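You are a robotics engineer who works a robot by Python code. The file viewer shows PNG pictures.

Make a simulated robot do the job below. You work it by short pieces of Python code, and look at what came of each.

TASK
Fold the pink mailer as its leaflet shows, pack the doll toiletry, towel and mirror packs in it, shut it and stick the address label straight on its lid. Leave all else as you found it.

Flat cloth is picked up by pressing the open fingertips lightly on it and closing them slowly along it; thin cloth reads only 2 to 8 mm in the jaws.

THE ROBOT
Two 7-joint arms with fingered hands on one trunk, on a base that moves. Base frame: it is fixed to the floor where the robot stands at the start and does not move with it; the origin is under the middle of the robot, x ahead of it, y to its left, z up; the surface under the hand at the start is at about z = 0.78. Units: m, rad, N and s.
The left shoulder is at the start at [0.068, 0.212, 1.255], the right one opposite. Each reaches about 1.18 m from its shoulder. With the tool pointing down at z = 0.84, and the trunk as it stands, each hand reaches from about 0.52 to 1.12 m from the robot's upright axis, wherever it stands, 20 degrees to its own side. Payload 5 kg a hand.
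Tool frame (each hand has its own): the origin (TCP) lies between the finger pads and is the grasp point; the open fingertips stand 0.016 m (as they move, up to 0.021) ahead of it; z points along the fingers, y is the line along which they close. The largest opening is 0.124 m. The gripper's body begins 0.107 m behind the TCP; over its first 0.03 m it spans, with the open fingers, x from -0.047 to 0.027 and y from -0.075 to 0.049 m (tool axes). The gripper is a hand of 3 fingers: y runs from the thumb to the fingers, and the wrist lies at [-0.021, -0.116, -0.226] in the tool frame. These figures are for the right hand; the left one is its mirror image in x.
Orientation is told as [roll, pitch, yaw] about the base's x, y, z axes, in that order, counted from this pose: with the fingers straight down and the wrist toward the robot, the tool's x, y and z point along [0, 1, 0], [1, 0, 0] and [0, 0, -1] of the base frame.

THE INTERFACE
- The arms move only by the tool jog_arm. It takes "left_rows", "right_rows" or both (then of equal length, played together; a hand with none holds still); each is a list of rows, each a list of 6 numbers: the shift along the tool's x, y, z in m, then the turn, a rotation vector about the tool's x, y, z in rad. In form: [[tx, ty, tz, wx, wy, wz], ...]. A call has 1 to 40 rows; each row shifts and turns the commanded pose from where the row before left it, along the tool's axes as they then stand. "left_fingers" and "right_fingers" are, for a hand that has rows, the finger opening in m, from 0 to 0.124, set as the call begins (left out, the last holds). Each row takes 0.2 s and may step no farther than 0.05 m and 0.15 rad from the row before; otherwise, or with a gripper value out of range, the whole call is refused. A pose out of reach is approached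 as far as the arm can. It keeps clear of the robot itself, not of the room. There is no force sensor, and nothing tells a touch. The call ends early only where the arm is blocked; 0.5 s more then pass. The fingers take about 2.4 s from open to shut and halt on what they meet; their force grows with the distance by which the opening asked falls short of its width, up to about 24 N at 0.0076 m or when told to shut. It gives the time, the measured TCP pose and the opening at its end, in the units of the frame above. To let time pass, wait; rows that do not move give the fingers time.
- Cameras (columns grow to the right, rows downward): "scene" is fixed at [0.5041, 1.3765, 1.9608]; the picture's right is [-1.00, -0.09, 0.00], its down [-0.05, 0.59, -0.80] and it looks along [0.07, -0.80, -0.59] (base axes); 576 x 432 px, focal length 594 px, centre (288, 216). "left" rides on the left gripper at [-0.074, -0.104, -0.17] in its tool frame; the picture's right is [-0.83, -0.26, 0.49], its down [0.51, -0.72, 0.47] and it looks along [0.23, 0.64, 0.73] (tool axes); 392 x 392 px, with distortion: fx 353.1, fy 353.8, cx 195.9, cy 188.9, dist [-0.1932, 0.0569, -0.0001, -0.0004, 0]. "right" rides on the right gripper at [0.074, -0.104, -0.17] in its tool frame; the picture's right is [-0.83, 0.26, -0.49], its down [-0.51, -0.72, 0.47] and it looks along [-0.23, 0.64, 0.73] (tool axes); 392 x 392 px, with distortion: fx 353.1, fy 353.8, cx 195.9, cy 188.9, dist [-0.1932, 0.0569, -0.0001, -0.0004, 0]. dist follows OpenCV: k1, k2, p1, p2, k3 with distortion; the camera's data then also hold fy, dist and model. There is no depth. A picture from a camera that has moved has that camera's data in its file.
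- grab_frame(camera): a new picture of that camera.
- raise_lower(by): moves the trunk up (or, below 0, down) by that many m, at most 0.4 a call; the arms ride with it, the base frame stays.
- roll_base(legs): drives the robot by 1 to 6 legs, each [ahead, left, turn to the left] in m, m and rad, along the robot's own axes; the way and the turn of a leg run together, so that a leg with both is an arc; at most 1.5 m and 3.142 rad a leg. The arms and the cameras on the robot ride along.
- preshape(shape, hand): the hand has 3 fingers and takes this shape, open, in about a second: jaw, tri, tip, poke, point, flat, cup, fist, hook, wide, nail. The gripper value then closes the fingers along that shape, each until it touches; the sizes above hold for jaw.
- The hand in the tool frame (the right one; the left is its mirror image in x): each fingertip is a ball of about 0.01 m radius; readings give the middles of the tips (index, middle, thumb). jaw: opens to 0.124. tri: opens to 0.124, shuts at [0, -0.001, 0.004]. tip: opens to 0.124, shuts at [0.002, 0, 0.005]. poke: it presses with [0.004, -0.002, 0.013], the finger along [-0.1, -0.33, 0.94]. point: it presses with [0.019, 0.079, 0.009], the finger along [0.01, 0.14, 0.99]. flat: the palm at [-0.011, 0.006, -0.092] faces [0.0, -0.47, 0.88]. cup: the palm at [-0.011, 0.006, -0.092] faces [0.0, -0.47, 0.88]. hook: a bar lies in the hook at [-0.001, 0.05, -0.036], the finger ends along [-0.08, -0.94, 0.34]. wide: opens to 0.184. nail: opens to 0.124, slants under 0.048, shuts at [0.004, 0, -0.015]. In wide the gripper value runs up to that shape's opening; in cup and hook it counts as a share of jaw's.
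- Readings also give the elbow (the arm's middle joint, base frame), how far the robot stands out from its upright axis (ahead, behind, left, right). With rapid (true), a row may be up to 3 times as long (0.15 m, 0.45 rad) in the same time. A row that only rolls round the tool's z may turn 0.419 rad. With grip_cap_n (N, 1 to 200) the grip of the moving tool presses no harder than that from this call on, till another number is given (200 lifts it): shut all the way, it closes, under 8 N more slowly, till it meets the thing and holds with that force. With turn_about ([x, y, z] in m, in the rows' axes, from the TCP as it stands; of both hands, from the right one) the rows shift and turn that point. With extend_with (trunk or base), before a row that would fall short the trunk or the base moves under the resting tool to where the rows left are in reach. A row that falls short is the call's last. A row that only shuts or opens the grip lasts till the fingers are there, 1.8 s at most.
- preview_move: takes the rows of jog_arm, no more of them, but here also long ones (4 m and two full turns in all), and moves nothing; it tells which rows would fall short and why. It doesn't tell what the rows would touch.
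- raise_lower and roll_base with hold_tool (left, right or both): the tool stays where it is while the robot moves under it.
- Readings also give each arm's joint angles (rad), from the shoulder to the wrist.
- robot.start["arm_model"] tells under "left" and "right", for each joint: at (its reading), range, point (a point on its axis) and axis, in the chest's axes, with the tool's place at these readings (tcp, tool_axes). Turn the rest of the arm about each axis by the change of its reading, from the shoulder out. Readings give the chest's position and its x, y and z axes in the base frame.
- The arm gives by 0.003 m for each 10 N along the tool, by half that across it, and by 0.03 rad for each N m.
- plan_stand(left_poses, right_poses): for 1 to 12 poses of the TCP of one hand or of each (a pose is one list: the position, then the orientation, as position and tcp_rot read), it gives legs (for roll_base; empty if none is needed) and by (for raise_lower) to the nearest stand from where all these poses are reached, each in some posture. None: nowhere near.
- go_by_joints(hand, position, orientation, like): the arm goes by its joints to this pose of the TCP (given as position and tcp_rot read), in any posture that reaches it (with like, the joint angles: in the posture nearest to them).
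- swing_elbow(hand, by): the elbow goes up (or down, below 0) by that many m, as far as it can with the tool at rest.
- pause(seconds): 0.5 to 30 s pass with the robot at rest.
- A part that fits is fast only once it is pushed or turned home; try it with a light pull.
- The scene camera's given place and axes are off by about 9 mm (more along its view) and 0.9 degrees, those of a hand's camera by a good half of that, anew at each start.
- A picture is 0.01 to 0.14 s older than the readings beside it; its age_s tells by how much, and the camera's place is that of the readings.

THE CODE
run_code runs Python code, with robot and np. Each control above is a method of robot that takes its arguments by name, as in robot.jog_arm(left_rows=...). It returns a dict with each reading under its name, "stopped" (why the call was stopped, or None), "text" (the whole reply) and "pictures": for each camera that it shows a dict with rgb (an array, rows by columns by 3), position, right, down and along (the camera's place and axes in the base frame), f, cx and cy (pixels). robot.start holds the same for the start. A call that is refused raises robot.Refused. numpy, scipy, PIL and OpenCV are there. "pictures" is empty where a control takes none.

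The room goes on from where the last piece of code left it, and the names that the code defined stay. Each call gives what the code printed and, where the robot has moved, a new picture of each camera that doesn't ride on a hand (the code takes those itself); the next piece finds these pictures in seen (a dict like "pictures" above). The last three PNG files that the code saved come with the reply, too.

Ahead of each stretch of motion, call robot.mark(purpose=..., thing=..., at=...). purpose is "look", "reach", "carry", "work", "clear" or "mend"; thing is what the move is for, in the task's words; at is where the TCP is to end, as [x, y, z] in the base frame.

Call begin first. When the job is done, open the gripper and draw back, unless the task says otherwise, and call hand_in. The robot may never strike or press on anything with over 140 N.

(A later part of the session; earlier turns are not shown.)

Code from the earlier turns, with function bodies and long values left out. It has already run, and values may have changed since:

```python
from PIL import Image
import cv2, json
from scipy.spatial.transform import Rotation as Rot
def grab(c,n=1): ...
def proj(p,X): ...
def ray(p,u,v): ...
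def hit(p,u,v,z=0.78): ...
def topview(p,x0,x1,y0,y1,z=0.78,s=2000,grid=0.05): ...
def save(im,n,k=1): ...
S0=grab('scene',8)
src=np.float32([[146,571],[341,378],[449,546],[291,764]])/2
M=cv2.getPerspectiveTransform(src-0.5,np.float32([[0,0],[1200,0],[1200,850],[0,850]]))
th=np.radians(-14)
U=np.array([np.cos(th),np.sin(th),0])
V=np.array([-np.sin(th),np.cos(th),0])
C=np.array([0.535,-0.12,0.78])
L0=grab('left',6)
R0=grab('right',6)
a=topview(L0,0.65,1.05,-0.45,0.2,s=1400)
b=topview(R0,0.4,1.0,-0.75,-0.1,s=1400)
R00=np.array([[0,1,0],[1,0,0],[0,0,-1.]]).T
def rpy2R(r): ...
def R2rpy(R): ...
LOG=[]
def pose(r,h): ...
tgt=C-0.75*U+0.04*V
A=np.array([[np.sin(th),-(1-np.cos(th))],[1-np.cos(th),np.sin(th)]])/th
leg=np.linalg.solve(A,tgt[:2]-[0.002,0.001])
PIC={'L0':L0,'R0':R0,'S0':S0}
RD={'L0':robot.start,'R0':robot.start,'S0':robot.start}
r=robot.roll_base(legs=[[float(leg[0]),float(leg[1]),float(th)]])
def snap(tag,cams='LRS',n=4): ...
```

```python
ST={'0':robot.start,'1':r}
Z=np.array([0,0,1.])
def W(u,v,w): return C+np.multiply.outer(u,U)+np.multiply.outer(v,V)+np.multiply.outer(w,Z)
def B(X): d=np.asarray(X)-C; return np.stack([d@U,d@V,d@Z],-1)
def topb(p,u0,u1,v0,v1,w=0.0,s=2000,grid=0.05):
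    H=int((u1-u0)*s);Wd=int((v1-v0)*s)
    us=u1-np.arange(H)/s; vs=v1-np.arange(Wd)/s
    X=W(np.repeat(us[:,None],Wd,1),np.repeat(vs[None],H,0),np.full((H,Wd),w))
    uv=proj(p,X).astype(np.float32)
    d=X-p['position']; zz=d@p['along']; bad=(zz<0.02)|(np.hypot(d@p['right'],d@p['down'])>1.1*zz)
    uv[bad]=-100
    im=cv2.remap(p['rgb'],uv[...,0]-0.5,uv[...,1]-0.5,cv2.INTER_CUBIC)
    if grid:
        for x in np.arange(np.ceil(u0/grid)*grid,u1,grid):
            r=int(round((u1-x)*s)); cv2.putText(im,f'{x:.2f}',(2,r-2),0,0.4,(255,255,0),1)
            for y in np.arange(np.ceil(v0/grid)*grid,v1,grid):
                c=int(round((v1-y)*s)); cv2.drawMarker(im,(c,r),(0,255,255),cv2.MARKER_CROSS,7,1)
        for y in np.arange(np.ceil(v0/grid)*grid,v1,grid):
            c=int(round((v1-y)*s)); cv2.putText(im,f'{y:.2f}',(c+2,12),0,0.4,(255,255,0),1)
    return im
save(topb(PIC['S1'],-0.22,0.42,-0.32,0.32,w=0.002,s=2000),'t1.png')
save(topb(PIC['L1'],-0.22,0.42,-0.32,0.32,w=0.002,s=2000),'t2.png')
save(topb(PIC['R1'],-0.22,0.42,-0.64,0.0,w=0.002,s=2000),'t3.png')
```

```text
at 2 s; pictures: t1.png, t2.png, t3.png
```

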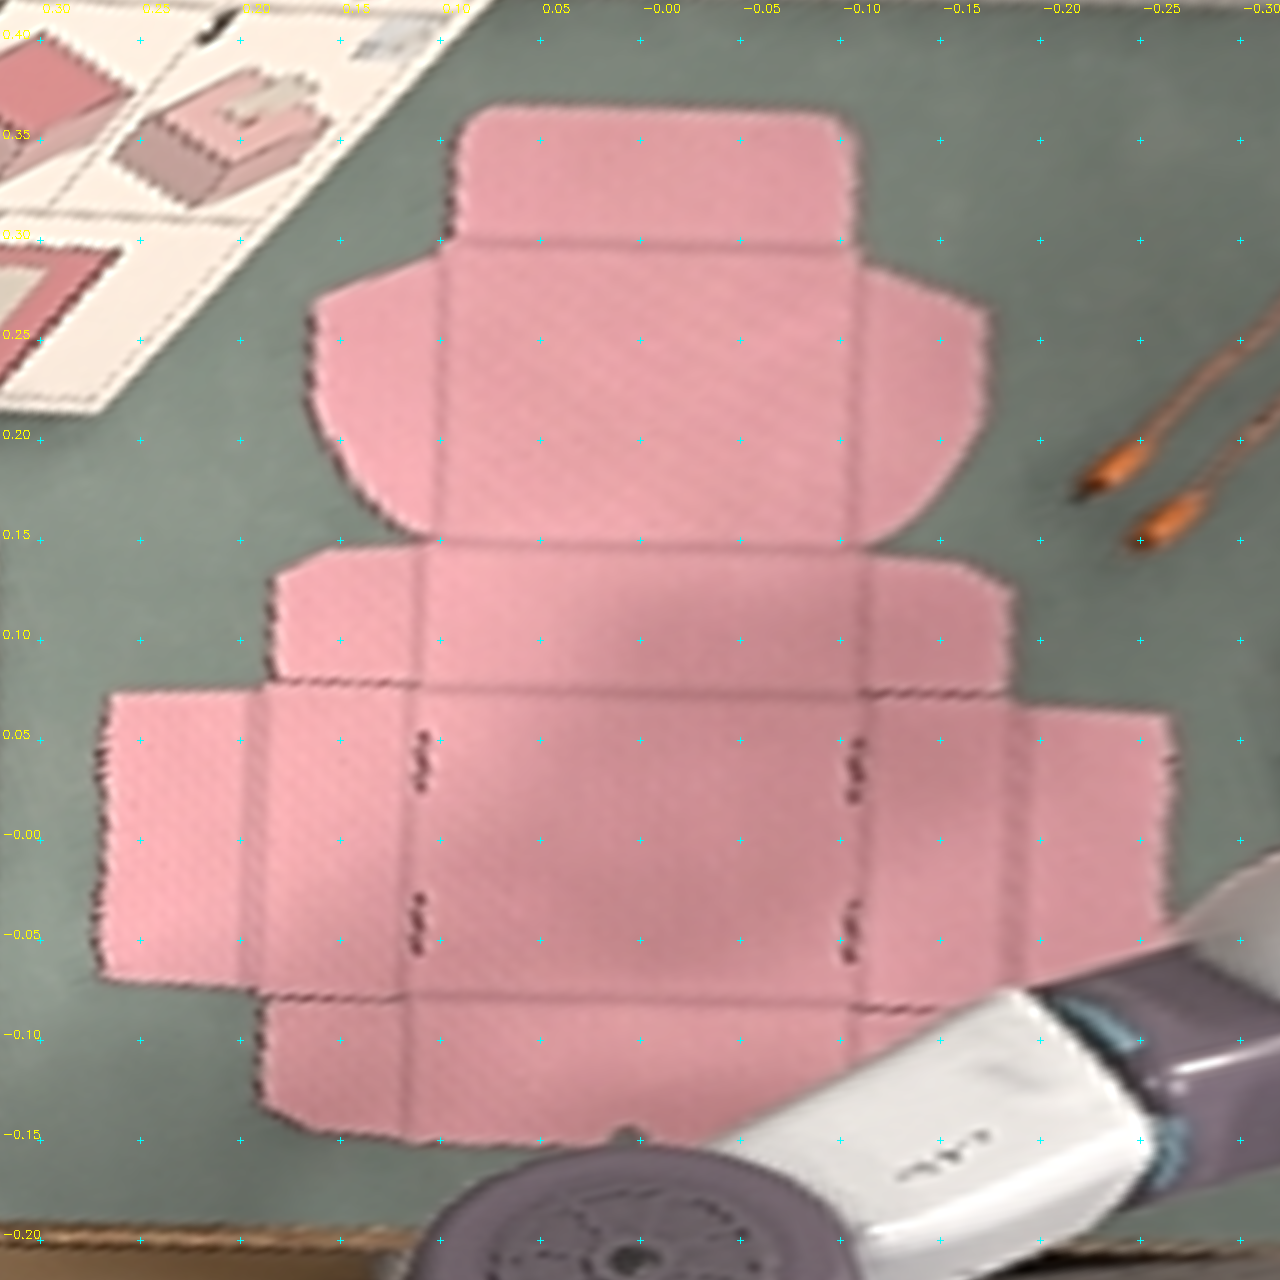

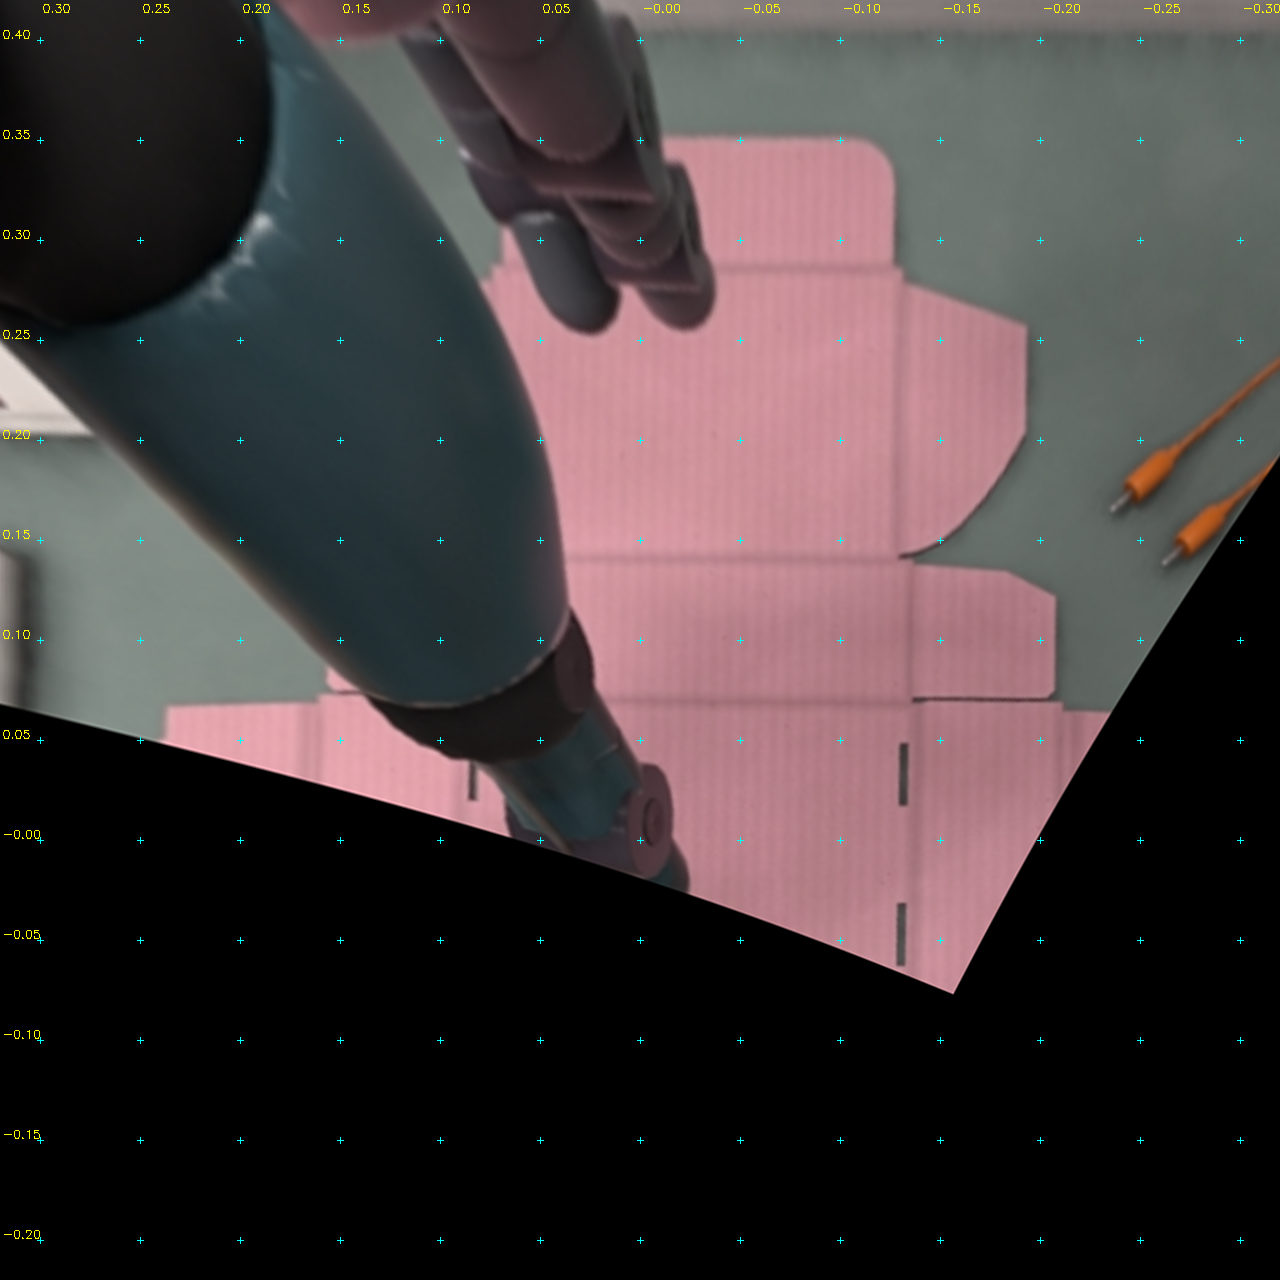

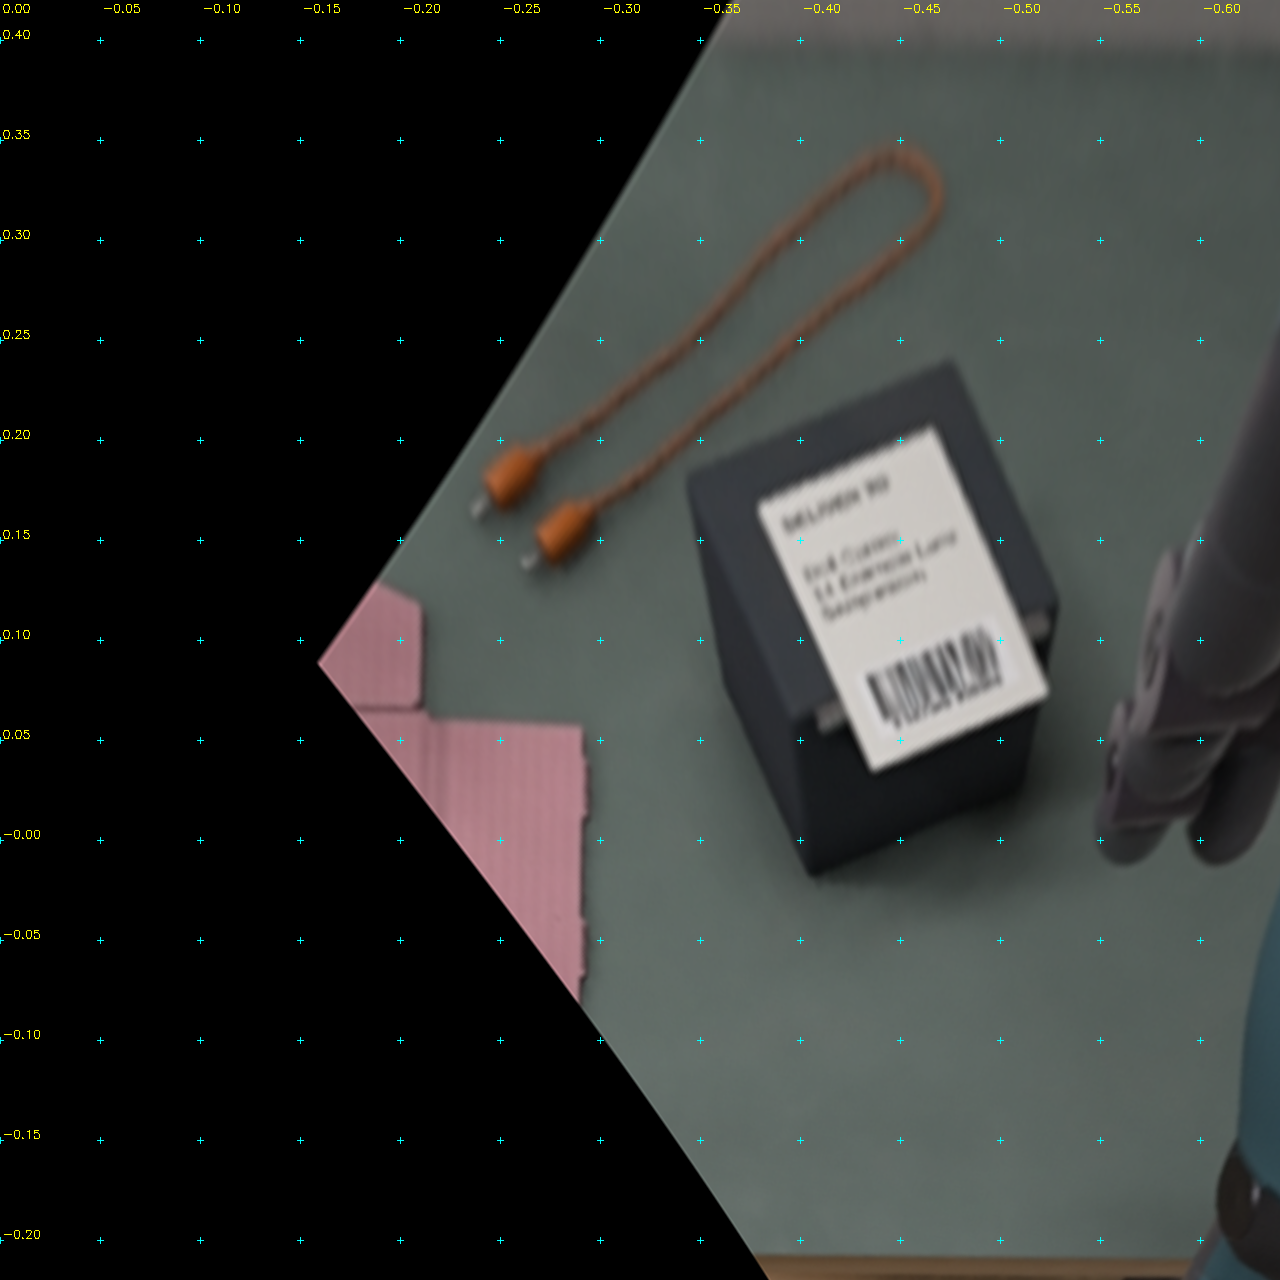

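```python
d2r=np.radians
def Rb(yaw=0,pitch=0,roll=0):
    return Rot.from_euler('xyz',[d2r(roll),d2r(pitch),th+d2r(yaw)]).as_matrix()@R00
def ypr(R):
    e=R2rpy(R); return np.degrees([e[2]-th,e[1],e[0]])
CMD={h:pose(r,h) for h in('left','right')}
LAST=r
def row(a,b):
    return list(map(float,np.r_[a[1].T@(b[0]-a[0]),Rot.from_matrix(a[1].T@b[1]).as_rotvec()]))
def interp(a,b,s):
    rv=Rot.from_matrix(a[1].T@b[1]).as_rotvec()
    return (a[0]+(b[0]-a[0])*s, a[1]@Rot.from_rotvec(rv*s).as_matrix())
def cost(a,b,st,sr):
    x=row(a,b); return max(np.linalg.norm(x[:3])/st,np.linalg.norm(x[3:])/sr)
def resample(start,wps,n,st,sr):
    P=[start]+list(wps); c=np.r_[0,np.cumsum([cost(P[i],P[i+1],st,sr)+1e-9 for i in range(len(wps))])]
    out=[]
    for k in range(1,n+1):
        s=c[-1]*k/n; i=min(np.searchsorted(c,s-1e-12)-1,len(wps)-1); i=max(i,0)
        out.append(interp(P[i],P[i+1],min(1,(s-c[i])/(c[i+1]-c[i]))))
    return out
def plan(left=None,right=None,st=0.04,sr=0.13,n=None):
    hs={h:w for h,w in(('left',left),('right',right)) if w is not None}
    if n is None:
        n=1
        for h,w in hs.items():
            P=[CMD[h]]+list(w); n=max(n,int(np.ceil(sum(cost(P[i],P[i+1],st,sr) for i in range(len(w)))-1e-6)))
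    return {h:resample(CMD[h],w,n,st,sr) for h,w in hs.items()}
def torows(pl):
    kw={}
    for h,ps in pl.items():
        P=[CMD[h]]+ps; kw[h+'_rows']=[row(P[i],P[i+1]) for i in range(len(ps))]
    return kw
def tips(r,h):
    p,R=pose(r,h); return B(p+np.array(r[h+'_fingertips'])@R.T)
def rep(r,hs=('left','right')):
    print('t',r['t'],'stopped',r['stopped'])
    for h in hs:
        p,R=pose(r,h)
        print(h,B(p),ypr(R).round(1),'err mm',((B(p)-B(CMD[h][0]))*1000).round(1),'deg',np.degrees(Rot.from_matrix(R@CMD[h][1].T).magnitude()).round(1),'open',r[h+'_opening'],'elbow',B(r[h+'_elbow']).round(2),'q',r[h+'_joint angles'])
        print('   tips',tips(r,h).round(4).tolist())
    extra=[l for l in r['text'].split('\n') if l.split(':')[0] not in robot.start]
    if extra: print('EXTRA',extra)
def run(pl,lf=None,rf=None,quiet=False,**kw):
    global LAST
    k=torows(pl)
    if lf is not None:k['left_fingers']=float(lf)
    if rf is not None:k['right_fingers']=float(rf)
    r=robot.jog_arm(**k,**kw); LAST=r; LOG.append(r)
    for h in pl: CMD[h]=pl[h][-1]
    if r['stopped']: print('!!! STOPPED',r['stopped'])
    if not quiet: rep(r,tuple(pl))
    return r
def prev(pl):
    r=robot.preview_move(**torows(pl)); print(r['text']); return r
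def P_(u,v,w,yaw=0,pitch=0,roll=0): return (W(u,v,w),Rb(yaw,pitch,roll))
def mark(purpose,thing,ps): robot.mark(purpose=purpose,thing=thing,at=[float(x) for x in ps[0]])
def snap(tag,cams='LRS',n=3):
    for c in cams:
        PIC[c+tag]=grab({'L':'left','R':'right','S':'scene'}[c],n)
    ST[tag]=LAST
def show(tag,k=2): save(np.hstack([PIC['L'+tag]['rgb'],PIC['R'+tag]['rgb']]),'h.png',k)
rep(r)
pl=plan(left=[P_(0.0,0.04,0.10,-70)],right=[P_(-0.16,-0.12,0.12,10)])
x=prev(pl); print(x.keys())
```

```text
t 2.3 stopped None
left [ 0.0229 -0.0909  0.2071] [ 0.7  0.1 -0.1] err mm [0. 0. 0.] deg 0.0 open 0.1237 elbow [-0.27  0.29  0.24] q [1.459, 0.12, -0.949, 1.655, 0.368, -1.765, 0.979]
   tips [[0.094, -0.0985, 0.203], [0.0935, -0.0747, 0.2018], [-0.0494, -0.092, 0.2051]]
right [-0.2273 -0.5108  0.1833] [ 0.7 -0.1 -0.1] err mm [0. 0. 0.] deg 0.0 open 0.1239 elbow [-0.72 -0.55  0.18] q [0.208, 0.848, 0.644, 2.161, 1.007, -1.52, 0.087]
   tips [[-0.1553, -0.5011, 0.18], [-0.1554, -0.5261, 0.1779], [-0.2993, -0.512, 0.1813]]
every row is in reach
left fingertips at the last pose, as now bent (base frame): [[0.543, -0.152, 0.877], [0.568, -0.15, 0.876], [0.537, -0.009, 0.879]]
right fingertips at the last pose, as now bent (base frame): [[0.422, -0.193, 0.897], [0.421, -0.218, 0.896], [0.278, -0.192, 0.899]]
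dict_keys(['stopped', 'text', 'every row is in reach', 'left fingertips at the last pose, as now bent (base frame)', 'right fingertips at the last pose, as now bent (base frame)', 'pictures'])
at 2 s; pictures: scene
```

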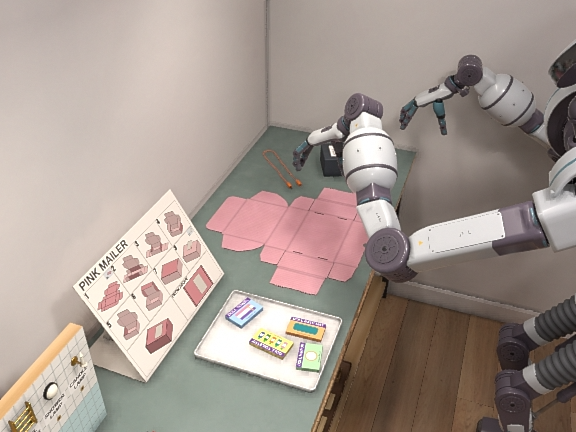

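```python
mark('reach','pink mailer',P_(-0.16,-0.12,0.12))
r=robot.preshape(shape='nail',hand='right'); LAST=r; rep(r,('right',))
pl=plan(left=[P_(0.0,0.04,0.10,-70)],right=[P_(-0.16,-0.12,0.12,10)])
n=len(pl['left']); k=n*6//10
run({h:pl[h][:k] for h in pl},lf=0.08,rf=0.04); snap('2')
run({h:pl[h][k:] for h in pl}); snap('3')
save(np.hstack([PIC['L2']['rgb'],PIC['R2']['rgb']]),'h2.png',2); show('3')
print(LAST['right_fingertips'],LAST['left_fingertips'])
```

```text
t 3.2 stopped None
right [-0.2276 -0.5099  0.1846] [ 0.7 -0.2 -0.1] err mm [-0.3  0.8  1.3] deg 0.1 open 0.1191 elbow [-0.72 -0.55  0.18] q [0.208, 0.848, 0.644, 2.161, 1.007, -1.52, 0.087]
   tips [[-0.16, -0.5081, 0.1809], [-0.2318, -0.5233, 0.2386], [-0.2996, -0.5112, 0.1824]]
t 5.3 stopped None
left [ 0.0117 -0.0176  0.1488] [-37.5  -0.2   0.1] err mm [1.3 1.9 0.1] deg 0.5 open 0.0817 elbow [-0.31  0.41  0.22] q [1.388, 0.382, -0.934, 1.73, 0.777, -1.354, 0.346]
   tips [[0.0466, -0.055, 0.1438], [0.0612, -0.0359, 0.1443], [-0.0284, 0.0135, 0.1443]]
right [-0.1905 -0.2944  0.1506] [ 5.9 -0.1 -0.1] err mm [0.1 3.2 1.8] deg 0.2 open 0.0396 elbow [-0.63 -0.52  0.15] q [0.475, 0.82, 0.082, 2.358, 0.74, -1.562, 0.429]
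   tips [[-0.1614, -0.2872, 0.1648], [-0.1938, -0.3083, 0.2066], [-0.2221, -0.2954, 0.1672]]
EXTRA ["left joints allow a turn about the tool's z of: [3.316, -1.222]", "right joints allow a turn about the tool's z of: [0.698, -3.84]"]
t 6.8 stopped None
left [0.0002 0.0419 0.1018] [-69.9   0.1  -0.1] err mm [0.2 1.9 1.8] deg 0.2 open 0.0817 elbow [-0.33  0.46  0.23] q [1.37, 0.492, -0.929, 1.609, 1.237, -1.244, -0.394]
   tips [[0.0095, -0.0085, 0.0966], [0.032, -0.0001, 0.097], [-0.017, 0.0897, 0.0976]]
right [-0.1605 -0.1184  0.1222] [10.2  0.2 -0. ] err mm [-0.5  1.6  2.2] deg 0.3 open 0.0403 elbow [-0.52 -0.42  0.1 ] q [0.754, 0.588, -0.38, 2.332, 0.457, -1.693, 0.546]
   tips [[-0.1314, -0.1087, 0.1363], [-0.1621, -0.1317, 0.1793], [-0.1908, -0.122, 0.1384]]
EXTRA ["left joints allow a turn about the tool's z of: [2.793, -1.92]", "right joints allow a turn about the tool's z of: [0.524, -4.189]"]
[[0.0043, 0.0303, -0.0142], [-0.0129, -0.0041, -0.0571], [0.0018, -0.0305, -0.0161]] [[-0.0085, 0.0505, 0.0051], [0.0155, 0.0504, 0.0047], [0.0003, -0.0508, 0.0043]]
at 7 s; pictures: scene, h2.png, h.png
```

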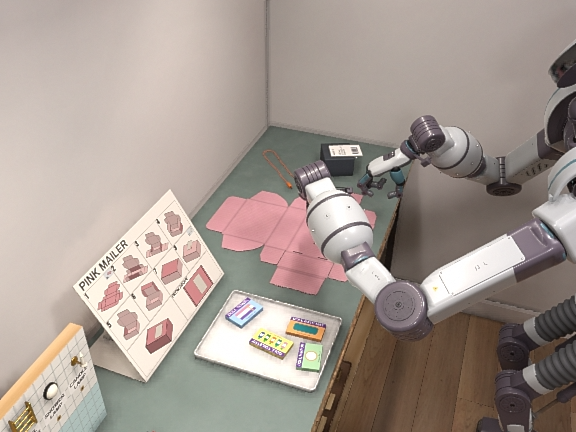

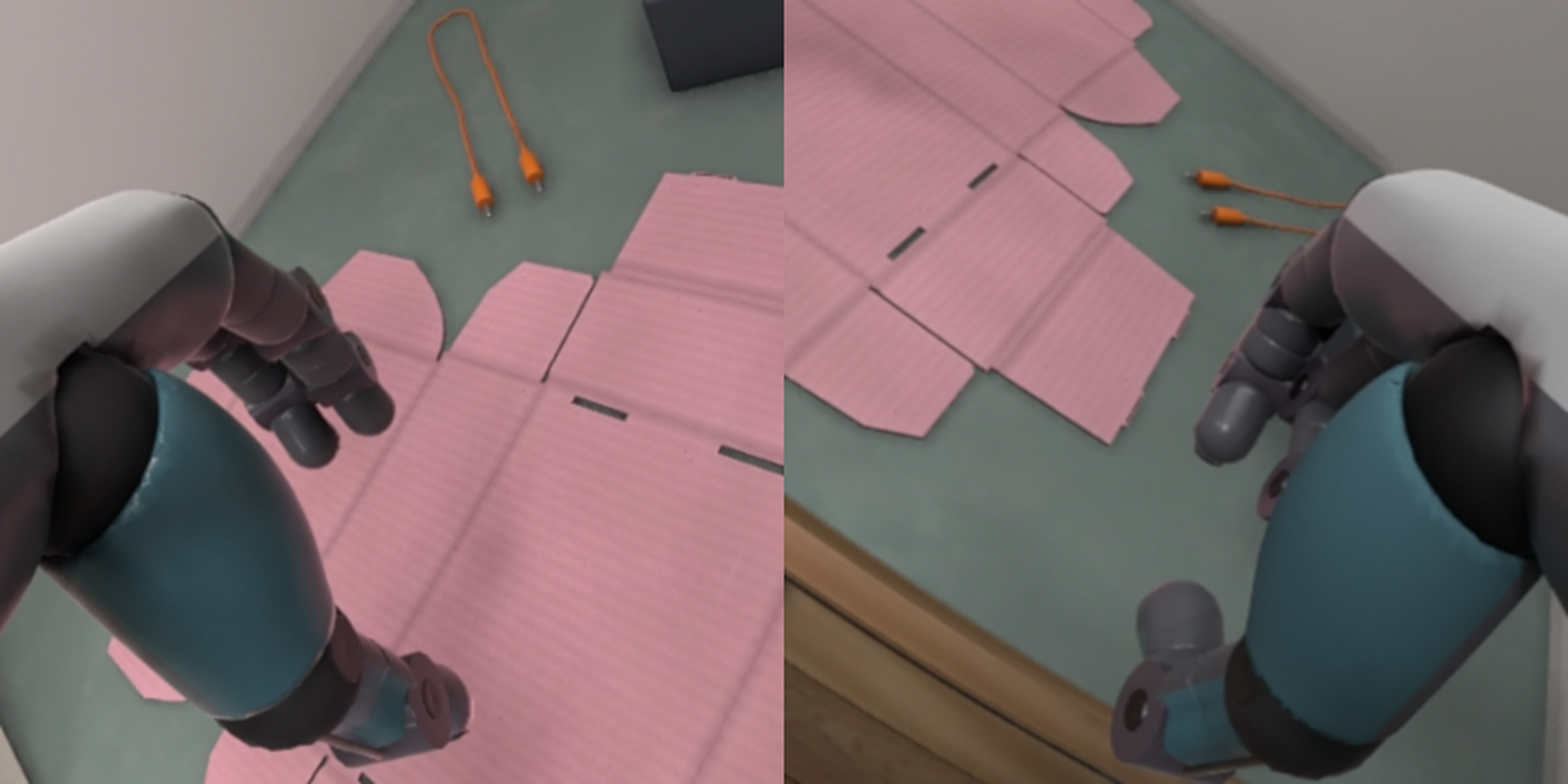

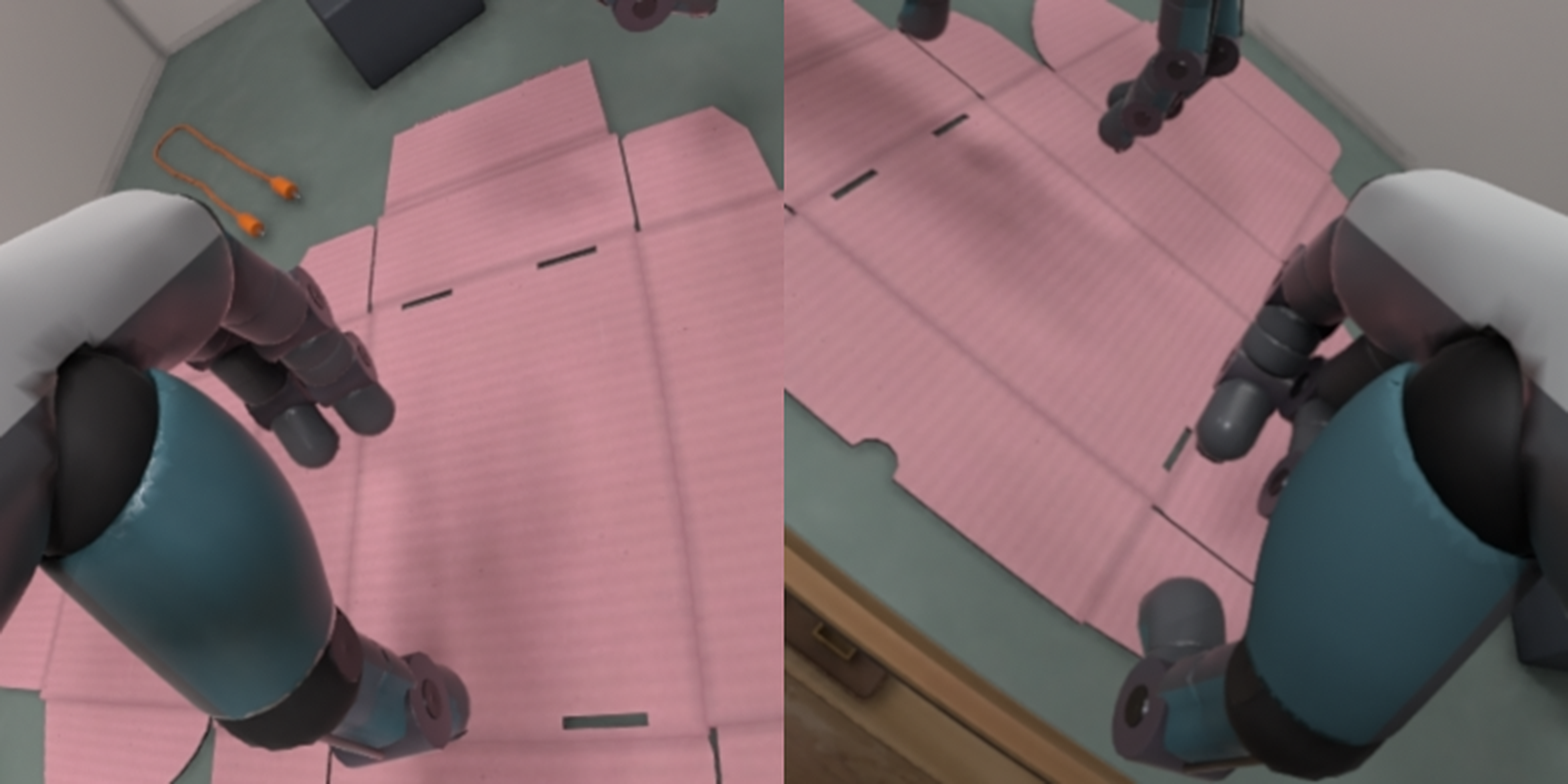

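```python
PIC['R3']=grab('right',12); PIC['L3']=grab('left',12)
def crop(im,x0,y0,x1,y1,k,gain=1.6):
    a=np.clip(im[y0:y1,x0:x1].astype(float)*gain,0,255).astype(np.uint8)
    return cv2.resize(a,None,fx=k,fy=k,interpolation=cv2.INTER_CUBIC)
a=crop(PIC['R3']['rgb'],145,0,245,100,7); b=crop(PIC['R3']['rgb'],180,140,280,240,7); c=crop(PIC['R3']['rgb'],150,280,250,380,7);d=crop(PIC['R3']['rgb'],20,0,120,100,7)
save(np.vstack([np.hstack([a,b]),np.hstack([c,d])]),'z.png')
save(crop(grab('scene',8)['rgb'],345,105,455,215,10,1.1),'z2.png')
```

```text
at 7 s; pictures: z.png, z2.png
```

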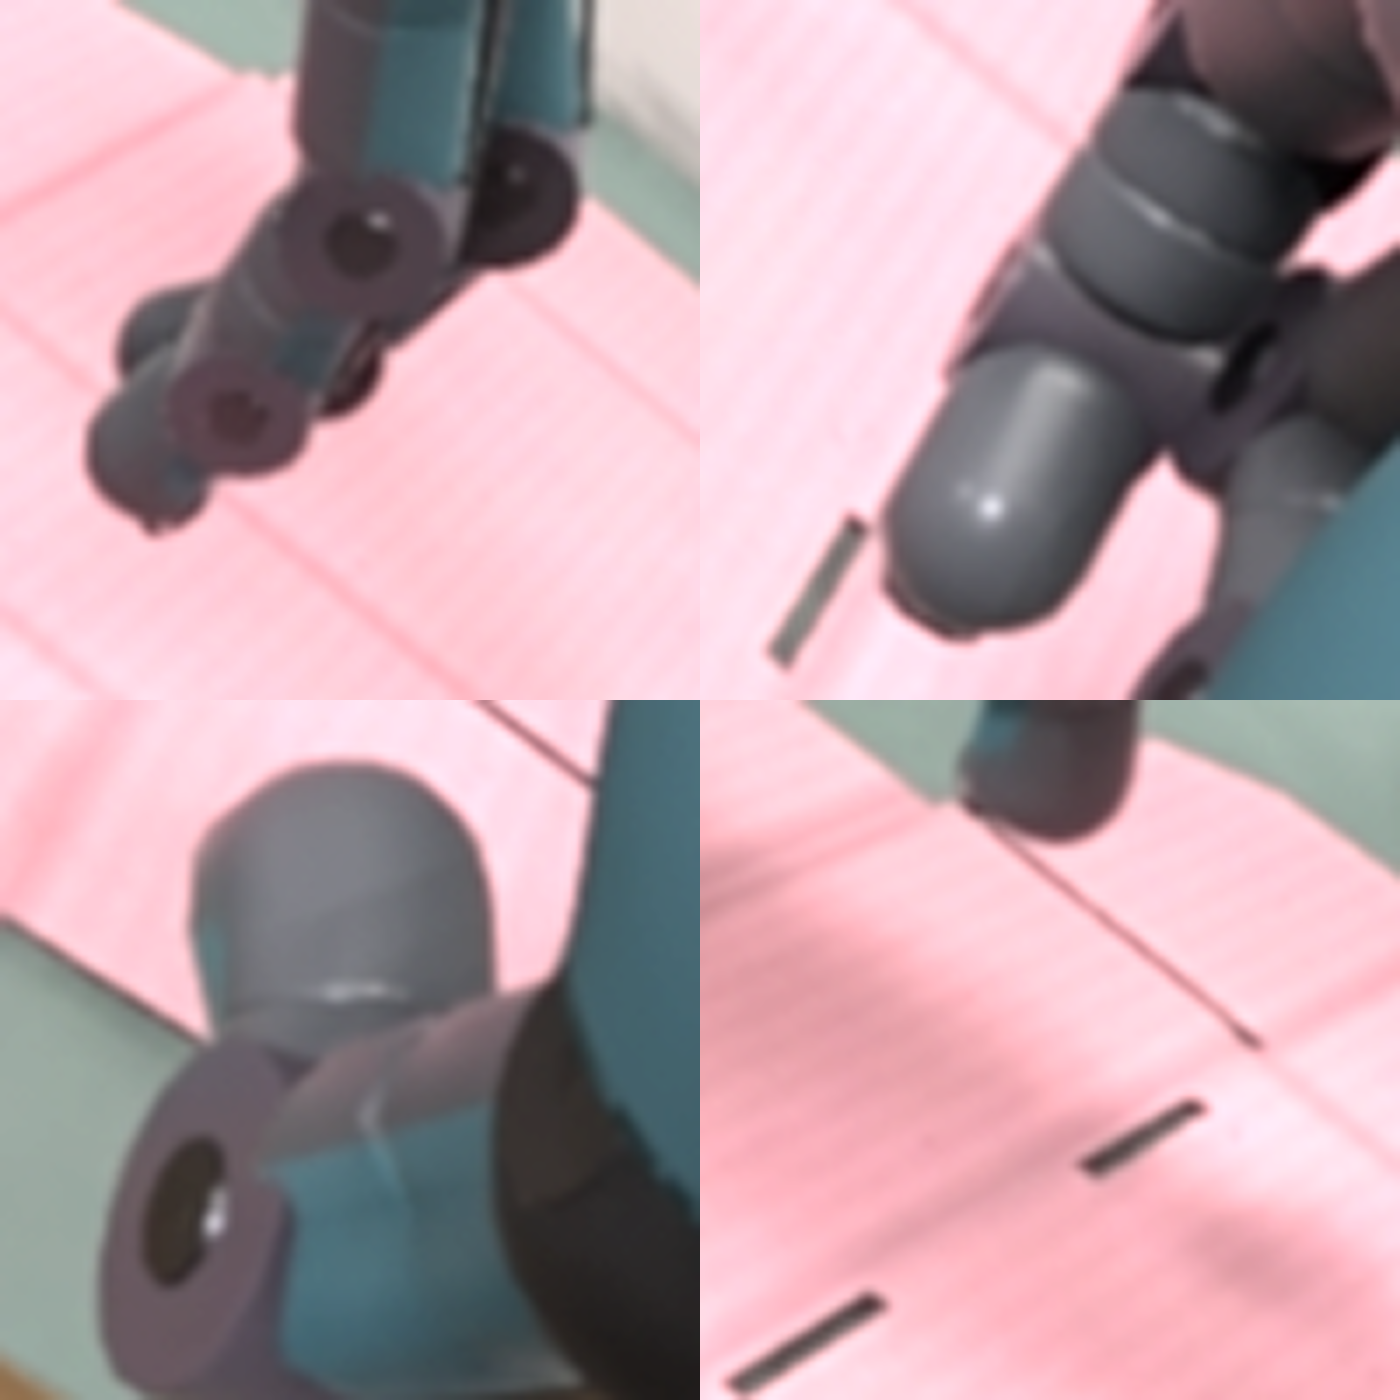

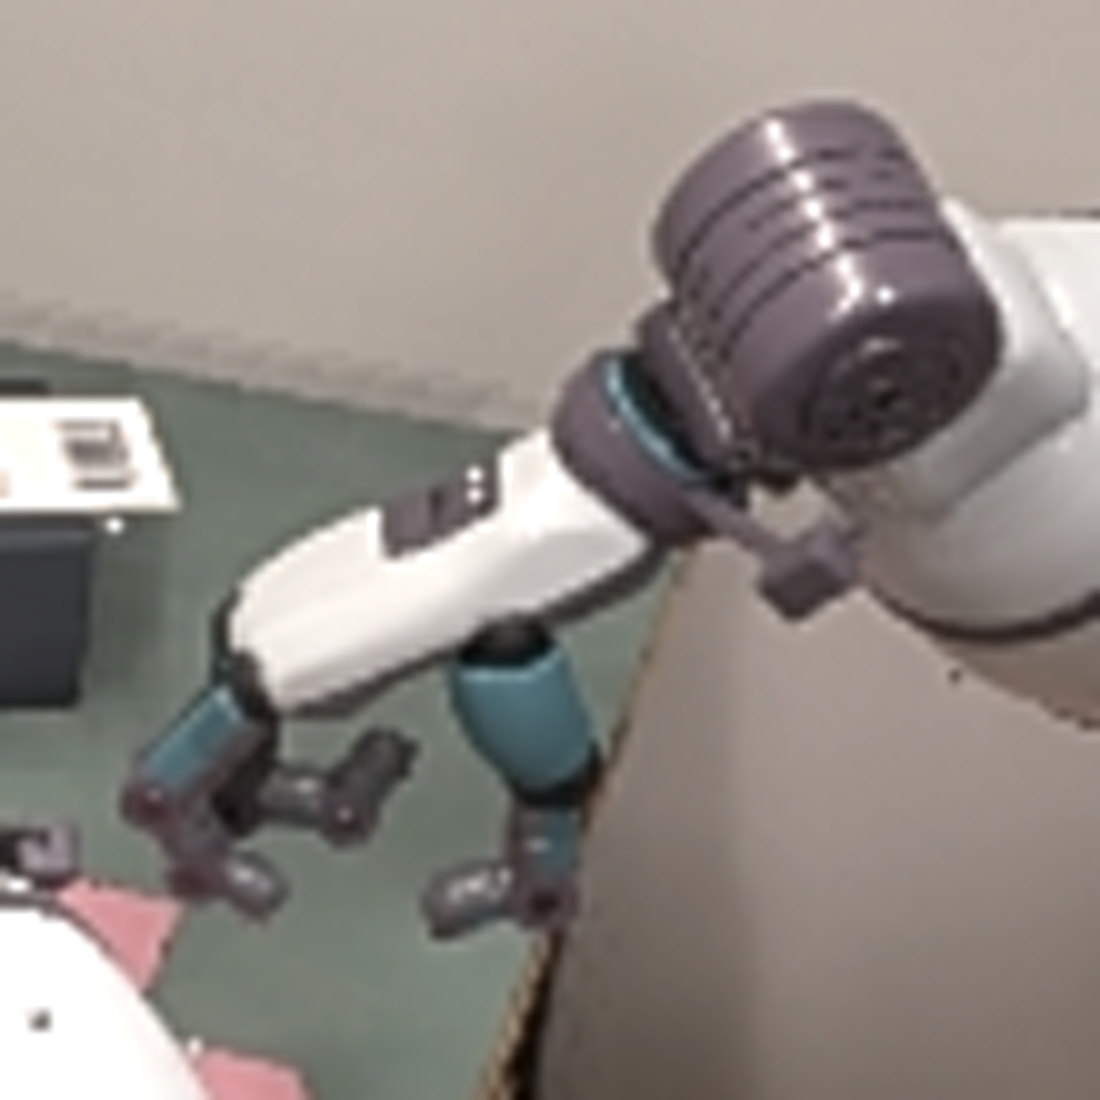

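```python
from scipy.optimize import least_squares
obs={'L1':dict(sRB=(636,595),sRF=(702,744),cRB=(615,531),w1RB=(569,262),w2RB=(602,314),e1RB=(686,398),e2RB=(641,402),iLB=(130,754),lRB=(481,282)),
'R1':dict(iRB=(124,111),e1RB=(80,21)),
'L2':dict(sRB=(600,408),cRB=(544,381),w1RB=(362,250),w2RB=(413,261),e1RB=(524,262),e2RB=(489,288),iRB=(665,173)),
'R2':dict(sRB=(199,177),sRF=(123,243),cRB=(236,155),cRF=(86,287),w1RB=(397,99),w2RB=(376,123),e1RB=(350,180),e2RB=(334,153),iRB=(411,296),iRF=(329,443),e1RF=(139,437),e2RF=(84,427)),
'L3':dict(sRB=(427,299),sRF=(567,257),cRB=(370,312),cRF=(638,231),iRB=(395,135),iRF=(587,60),e1RF=(714,107),e2RF=(747,131),sLF=(605,721),cLF=(714,729),e1RB=(309,247)),
'R3':dict(sLB=(166,125),sLF=(70,184),cLB=(200,98),sRF=(394,449),cRF=(370,507),cLF=(11,213)),
'L0':dict(w1LB=(405,625),lLB=(496,558)),'R0':dict(w1RB=(118,186),w2RB=(55,224))}
obs={k:{n:np.array(v)/2 for n,v in d.items()} for k,d in obs.items()}
so=dict(w1RB=(990,310),w1LB=(313,302),iRB=(1168,716),iLB=(108,694),iLF=(101,978),sRB=(856,770),sRF=(851,932),sLB=(423,762),sLF=(418,925),e1RB=(1014,592),e1LB=(273,576),e1LF=(258,1103),cRB=(860,693),cLB=(420,685),cLF=(408,1000),cRF=(853,1008))
obs['S1']={n:proj(PIC['S1'],W(0.42-b/2000,0.32-a/2000,0.002)) for n,(a,b) in so.items()}
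tipobs=[('L3','left',0,(367,409)),('L3','left',1,(313,442)),('R3','right',0,(438,433)),('R3','right',2,(397,618)),('R3','left',0,(332,130))]
F0=dict(s=(0.04,0.107),c=(0.078,0.111),w1=(0.264,0.168),w2=(0.211,0.168),e1=(0.129,0.184),e2=(0.141,0.16),i=(0.07,0.264),l=(0.293,0.106))
fn=list(F0)
def corr(p,x):
    A=np.stack([p['right'],p['down'],p['along']],1); q=dict(p)
    q['position']=p['position']+A@x[:3]; A2=A@Rot.from_rotvec(x[3:6]).as_matrix()
    q['right'],q['down'],q['along']=A2.T; return q
keys=list(obs)
def unpack(x):
    return dict(L=x[0:6],R=x[6:12],S=x[12:18]),x[18:22],dict(zip(fn,x[22:22+16].reshape(-1,2))),dict(zip(keys,x[38:].reshape(-1,6)))
def res(x,verbose=False):
    cal,bp,F,nz=unpack(x); out=[]
    c,s=np.cos(bp[2]),np.sin(bp[2])
    for k,d in obs.items():
        p=corr(corr(PIC[k],nz[k]),cal[k[0]])
        for n,uv in d.items():
            a,b=F[n[:-2]]; a*= 1 if n[-1]=='B' else -1; b*= 1 if n[-2]=='L' else -1
            e=proj(p,W(bp[0]+c*a-s*b,bp[1]+s*a+c*b,bp[3]))-uv; out+=list(e/0.6)
            if verbose and np.abs(e).max()>1: print(k,n,e)
        out+=list(nz[k][:3]/0.0005)+list(nz[k][3:]/0.0015)
    for k,h,i,uv in tipobs:
        p=corr(corr(PIC[k],nz[k]),cal[k[0]]); e=proj(p,W(*tips(ST['3'],h)[i]))-np.array(uv)/2; out+=list(e/1.5)
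        if verbose: print(k,h,i,e)
    for c_ in 'LR': out+=list(cal[c_][:3]/0.003)+list(cal[c_][3:]/0.006)
    out+=list(cal['S'][:3]/0.007)+list(cal['S'][3:]/0.011)
    return np.array(out)
x0=np.r_[np.zeros(18),-0.007,-0.023,0,0.002,np.array([F0[n] for n in fn]).ravel(),np.zeros(6*len(keys))]
sol=least_squares(res,x0,loss='soft_l1',x_scale=0.001); CAL,bp,F,nz=unpack(sol.x); res(sol.x,True)
cov=np.linalg.inv(sol.jac.T@sol.jac); print(CAL,bp,np.sqrt(np.diag(cov))[18:22],F,sol.cost)
```

```text
L1 iLB [-0.4567  1.1478]
R2 e2RB [-1.1311  0.4202]
R2 iRF [-1.1392  0.4294]
L3 e2RF [-0.1675 -1.1638]
L3 left 0 [1.7974 0.0905]
L3 left 1 [0.9331 0.2084]
R3 right 0 [ 0.1423 -2.8903]
R3 right 2 [-0.0228 -0.5455]
R3 left 0 [ 1.5553 -0.3749]
{'L': array([ 0.001 , -0.0036, -0.0026,  0.0041, -0.0074, -0.0003]), 'R': array([ 0.0008, -0.0029,  0.006 ,  0.0036, -0.0003,  0.0059]), 'S': array([ 0.0011, -0.0087,  0.0184,  0.0025,  0.0022, -0.0093])} [-0.0012 -0.0222 -0.0132  0.0026] [0.0008 0.0006 0.0025 0.0014] {'s': array([0.0403, 0.1093]), 'c': array([0.0783, 0.1136]), 'w1': array([0.2683, 0.1678]), 'w2': array([0.2146, 0.1683]), 'e1': array([0.1313, 0.1845]), 'e2': array([0.1437, 0.1608]), 'i': array([0.0701, 0.2659]), 'l': array([0.2969, 0.1049])} 34.911287566579624
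at 7 s; pictures: none, as the robot has not moved
```

```python
C=W(bp[0],bp[1],0.0); th=th+bp[2]; U=np.array([np.cos(th),np.sin(th),0]);V=np.array([-np.sin(th),np.cos(th),0])
print(C,np.degrees(th))
RAW=dict(PIC)
for k in list(PIC): PIC[k]=corr(RAW[k],CAL[k[0]])
def snap(tag,cams='LRS',n=3):
    for c in cams:
        RAW[c+tag]=grab({'L':'left','R':'right','S':'scene'}[c],n); PIC[c+tag]=corr(RAW[c+tag],CAL[c])
    ST[tag]=LAST
save(topb(PIC['L3'],-0.18,0.18,-0.29,0.15,w=0.0026,s=3000,grid=0.02),'t1.png')
save(topb(PIC['L1'],0.0,0.4,-0.25,0.1,w=0.0026,s=3000,grid=0.02),'t2.png')
save(topb(PIC['R3'],-0.24,0.1,-0.2,0.2,w=0.0026,s=3000,grid=0.02),'t3.png')
rep(LAST)
```

```text
[ 0.5285 -0.1412  0.78  ] -14.75856386180906
t 6.8 stopped None
left [0.0005 0.0641 0.1018] [-69.2   0.1  -0.1] err mm [0.1 1.9 1.8] deg 0.2 open 0.0817 elbow [-0.33  0.48  0.23] q [1.37, 0.492, -0.929, 1.609, 1.237, -1.244, -0.394]
   tips [[0.0105, 0.0139, 0.0966], [0.0329, 0.0225, 0.097], [-0.0172, 0.1117, 0.0976]]
right [-0.158  -0.0983  0.1222] [11.   0.2 -0. ] err mm [-0.6  1.6  2.2] deg 0.3 open 0.0403 elbow [-0.52 -0.41  0.1 ] q [0.754, 0.588, -0.38, 2.332, 0.457, -1.693, 0.546]
   tips [[-0.1291, -0.0883, 0.1363], [-0.1594, -0.1117, 0.1793], [-0.1883, -0.1023, 0.1384]]
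EXTRA ["left joints allow a turn about the tool's z of: [2.793, -1.92]", "right joints allow a turn about the tool's z of: [0.524, -4.189]"]
at 7 s; pictures: t1.png, t2.png, t3.png
```

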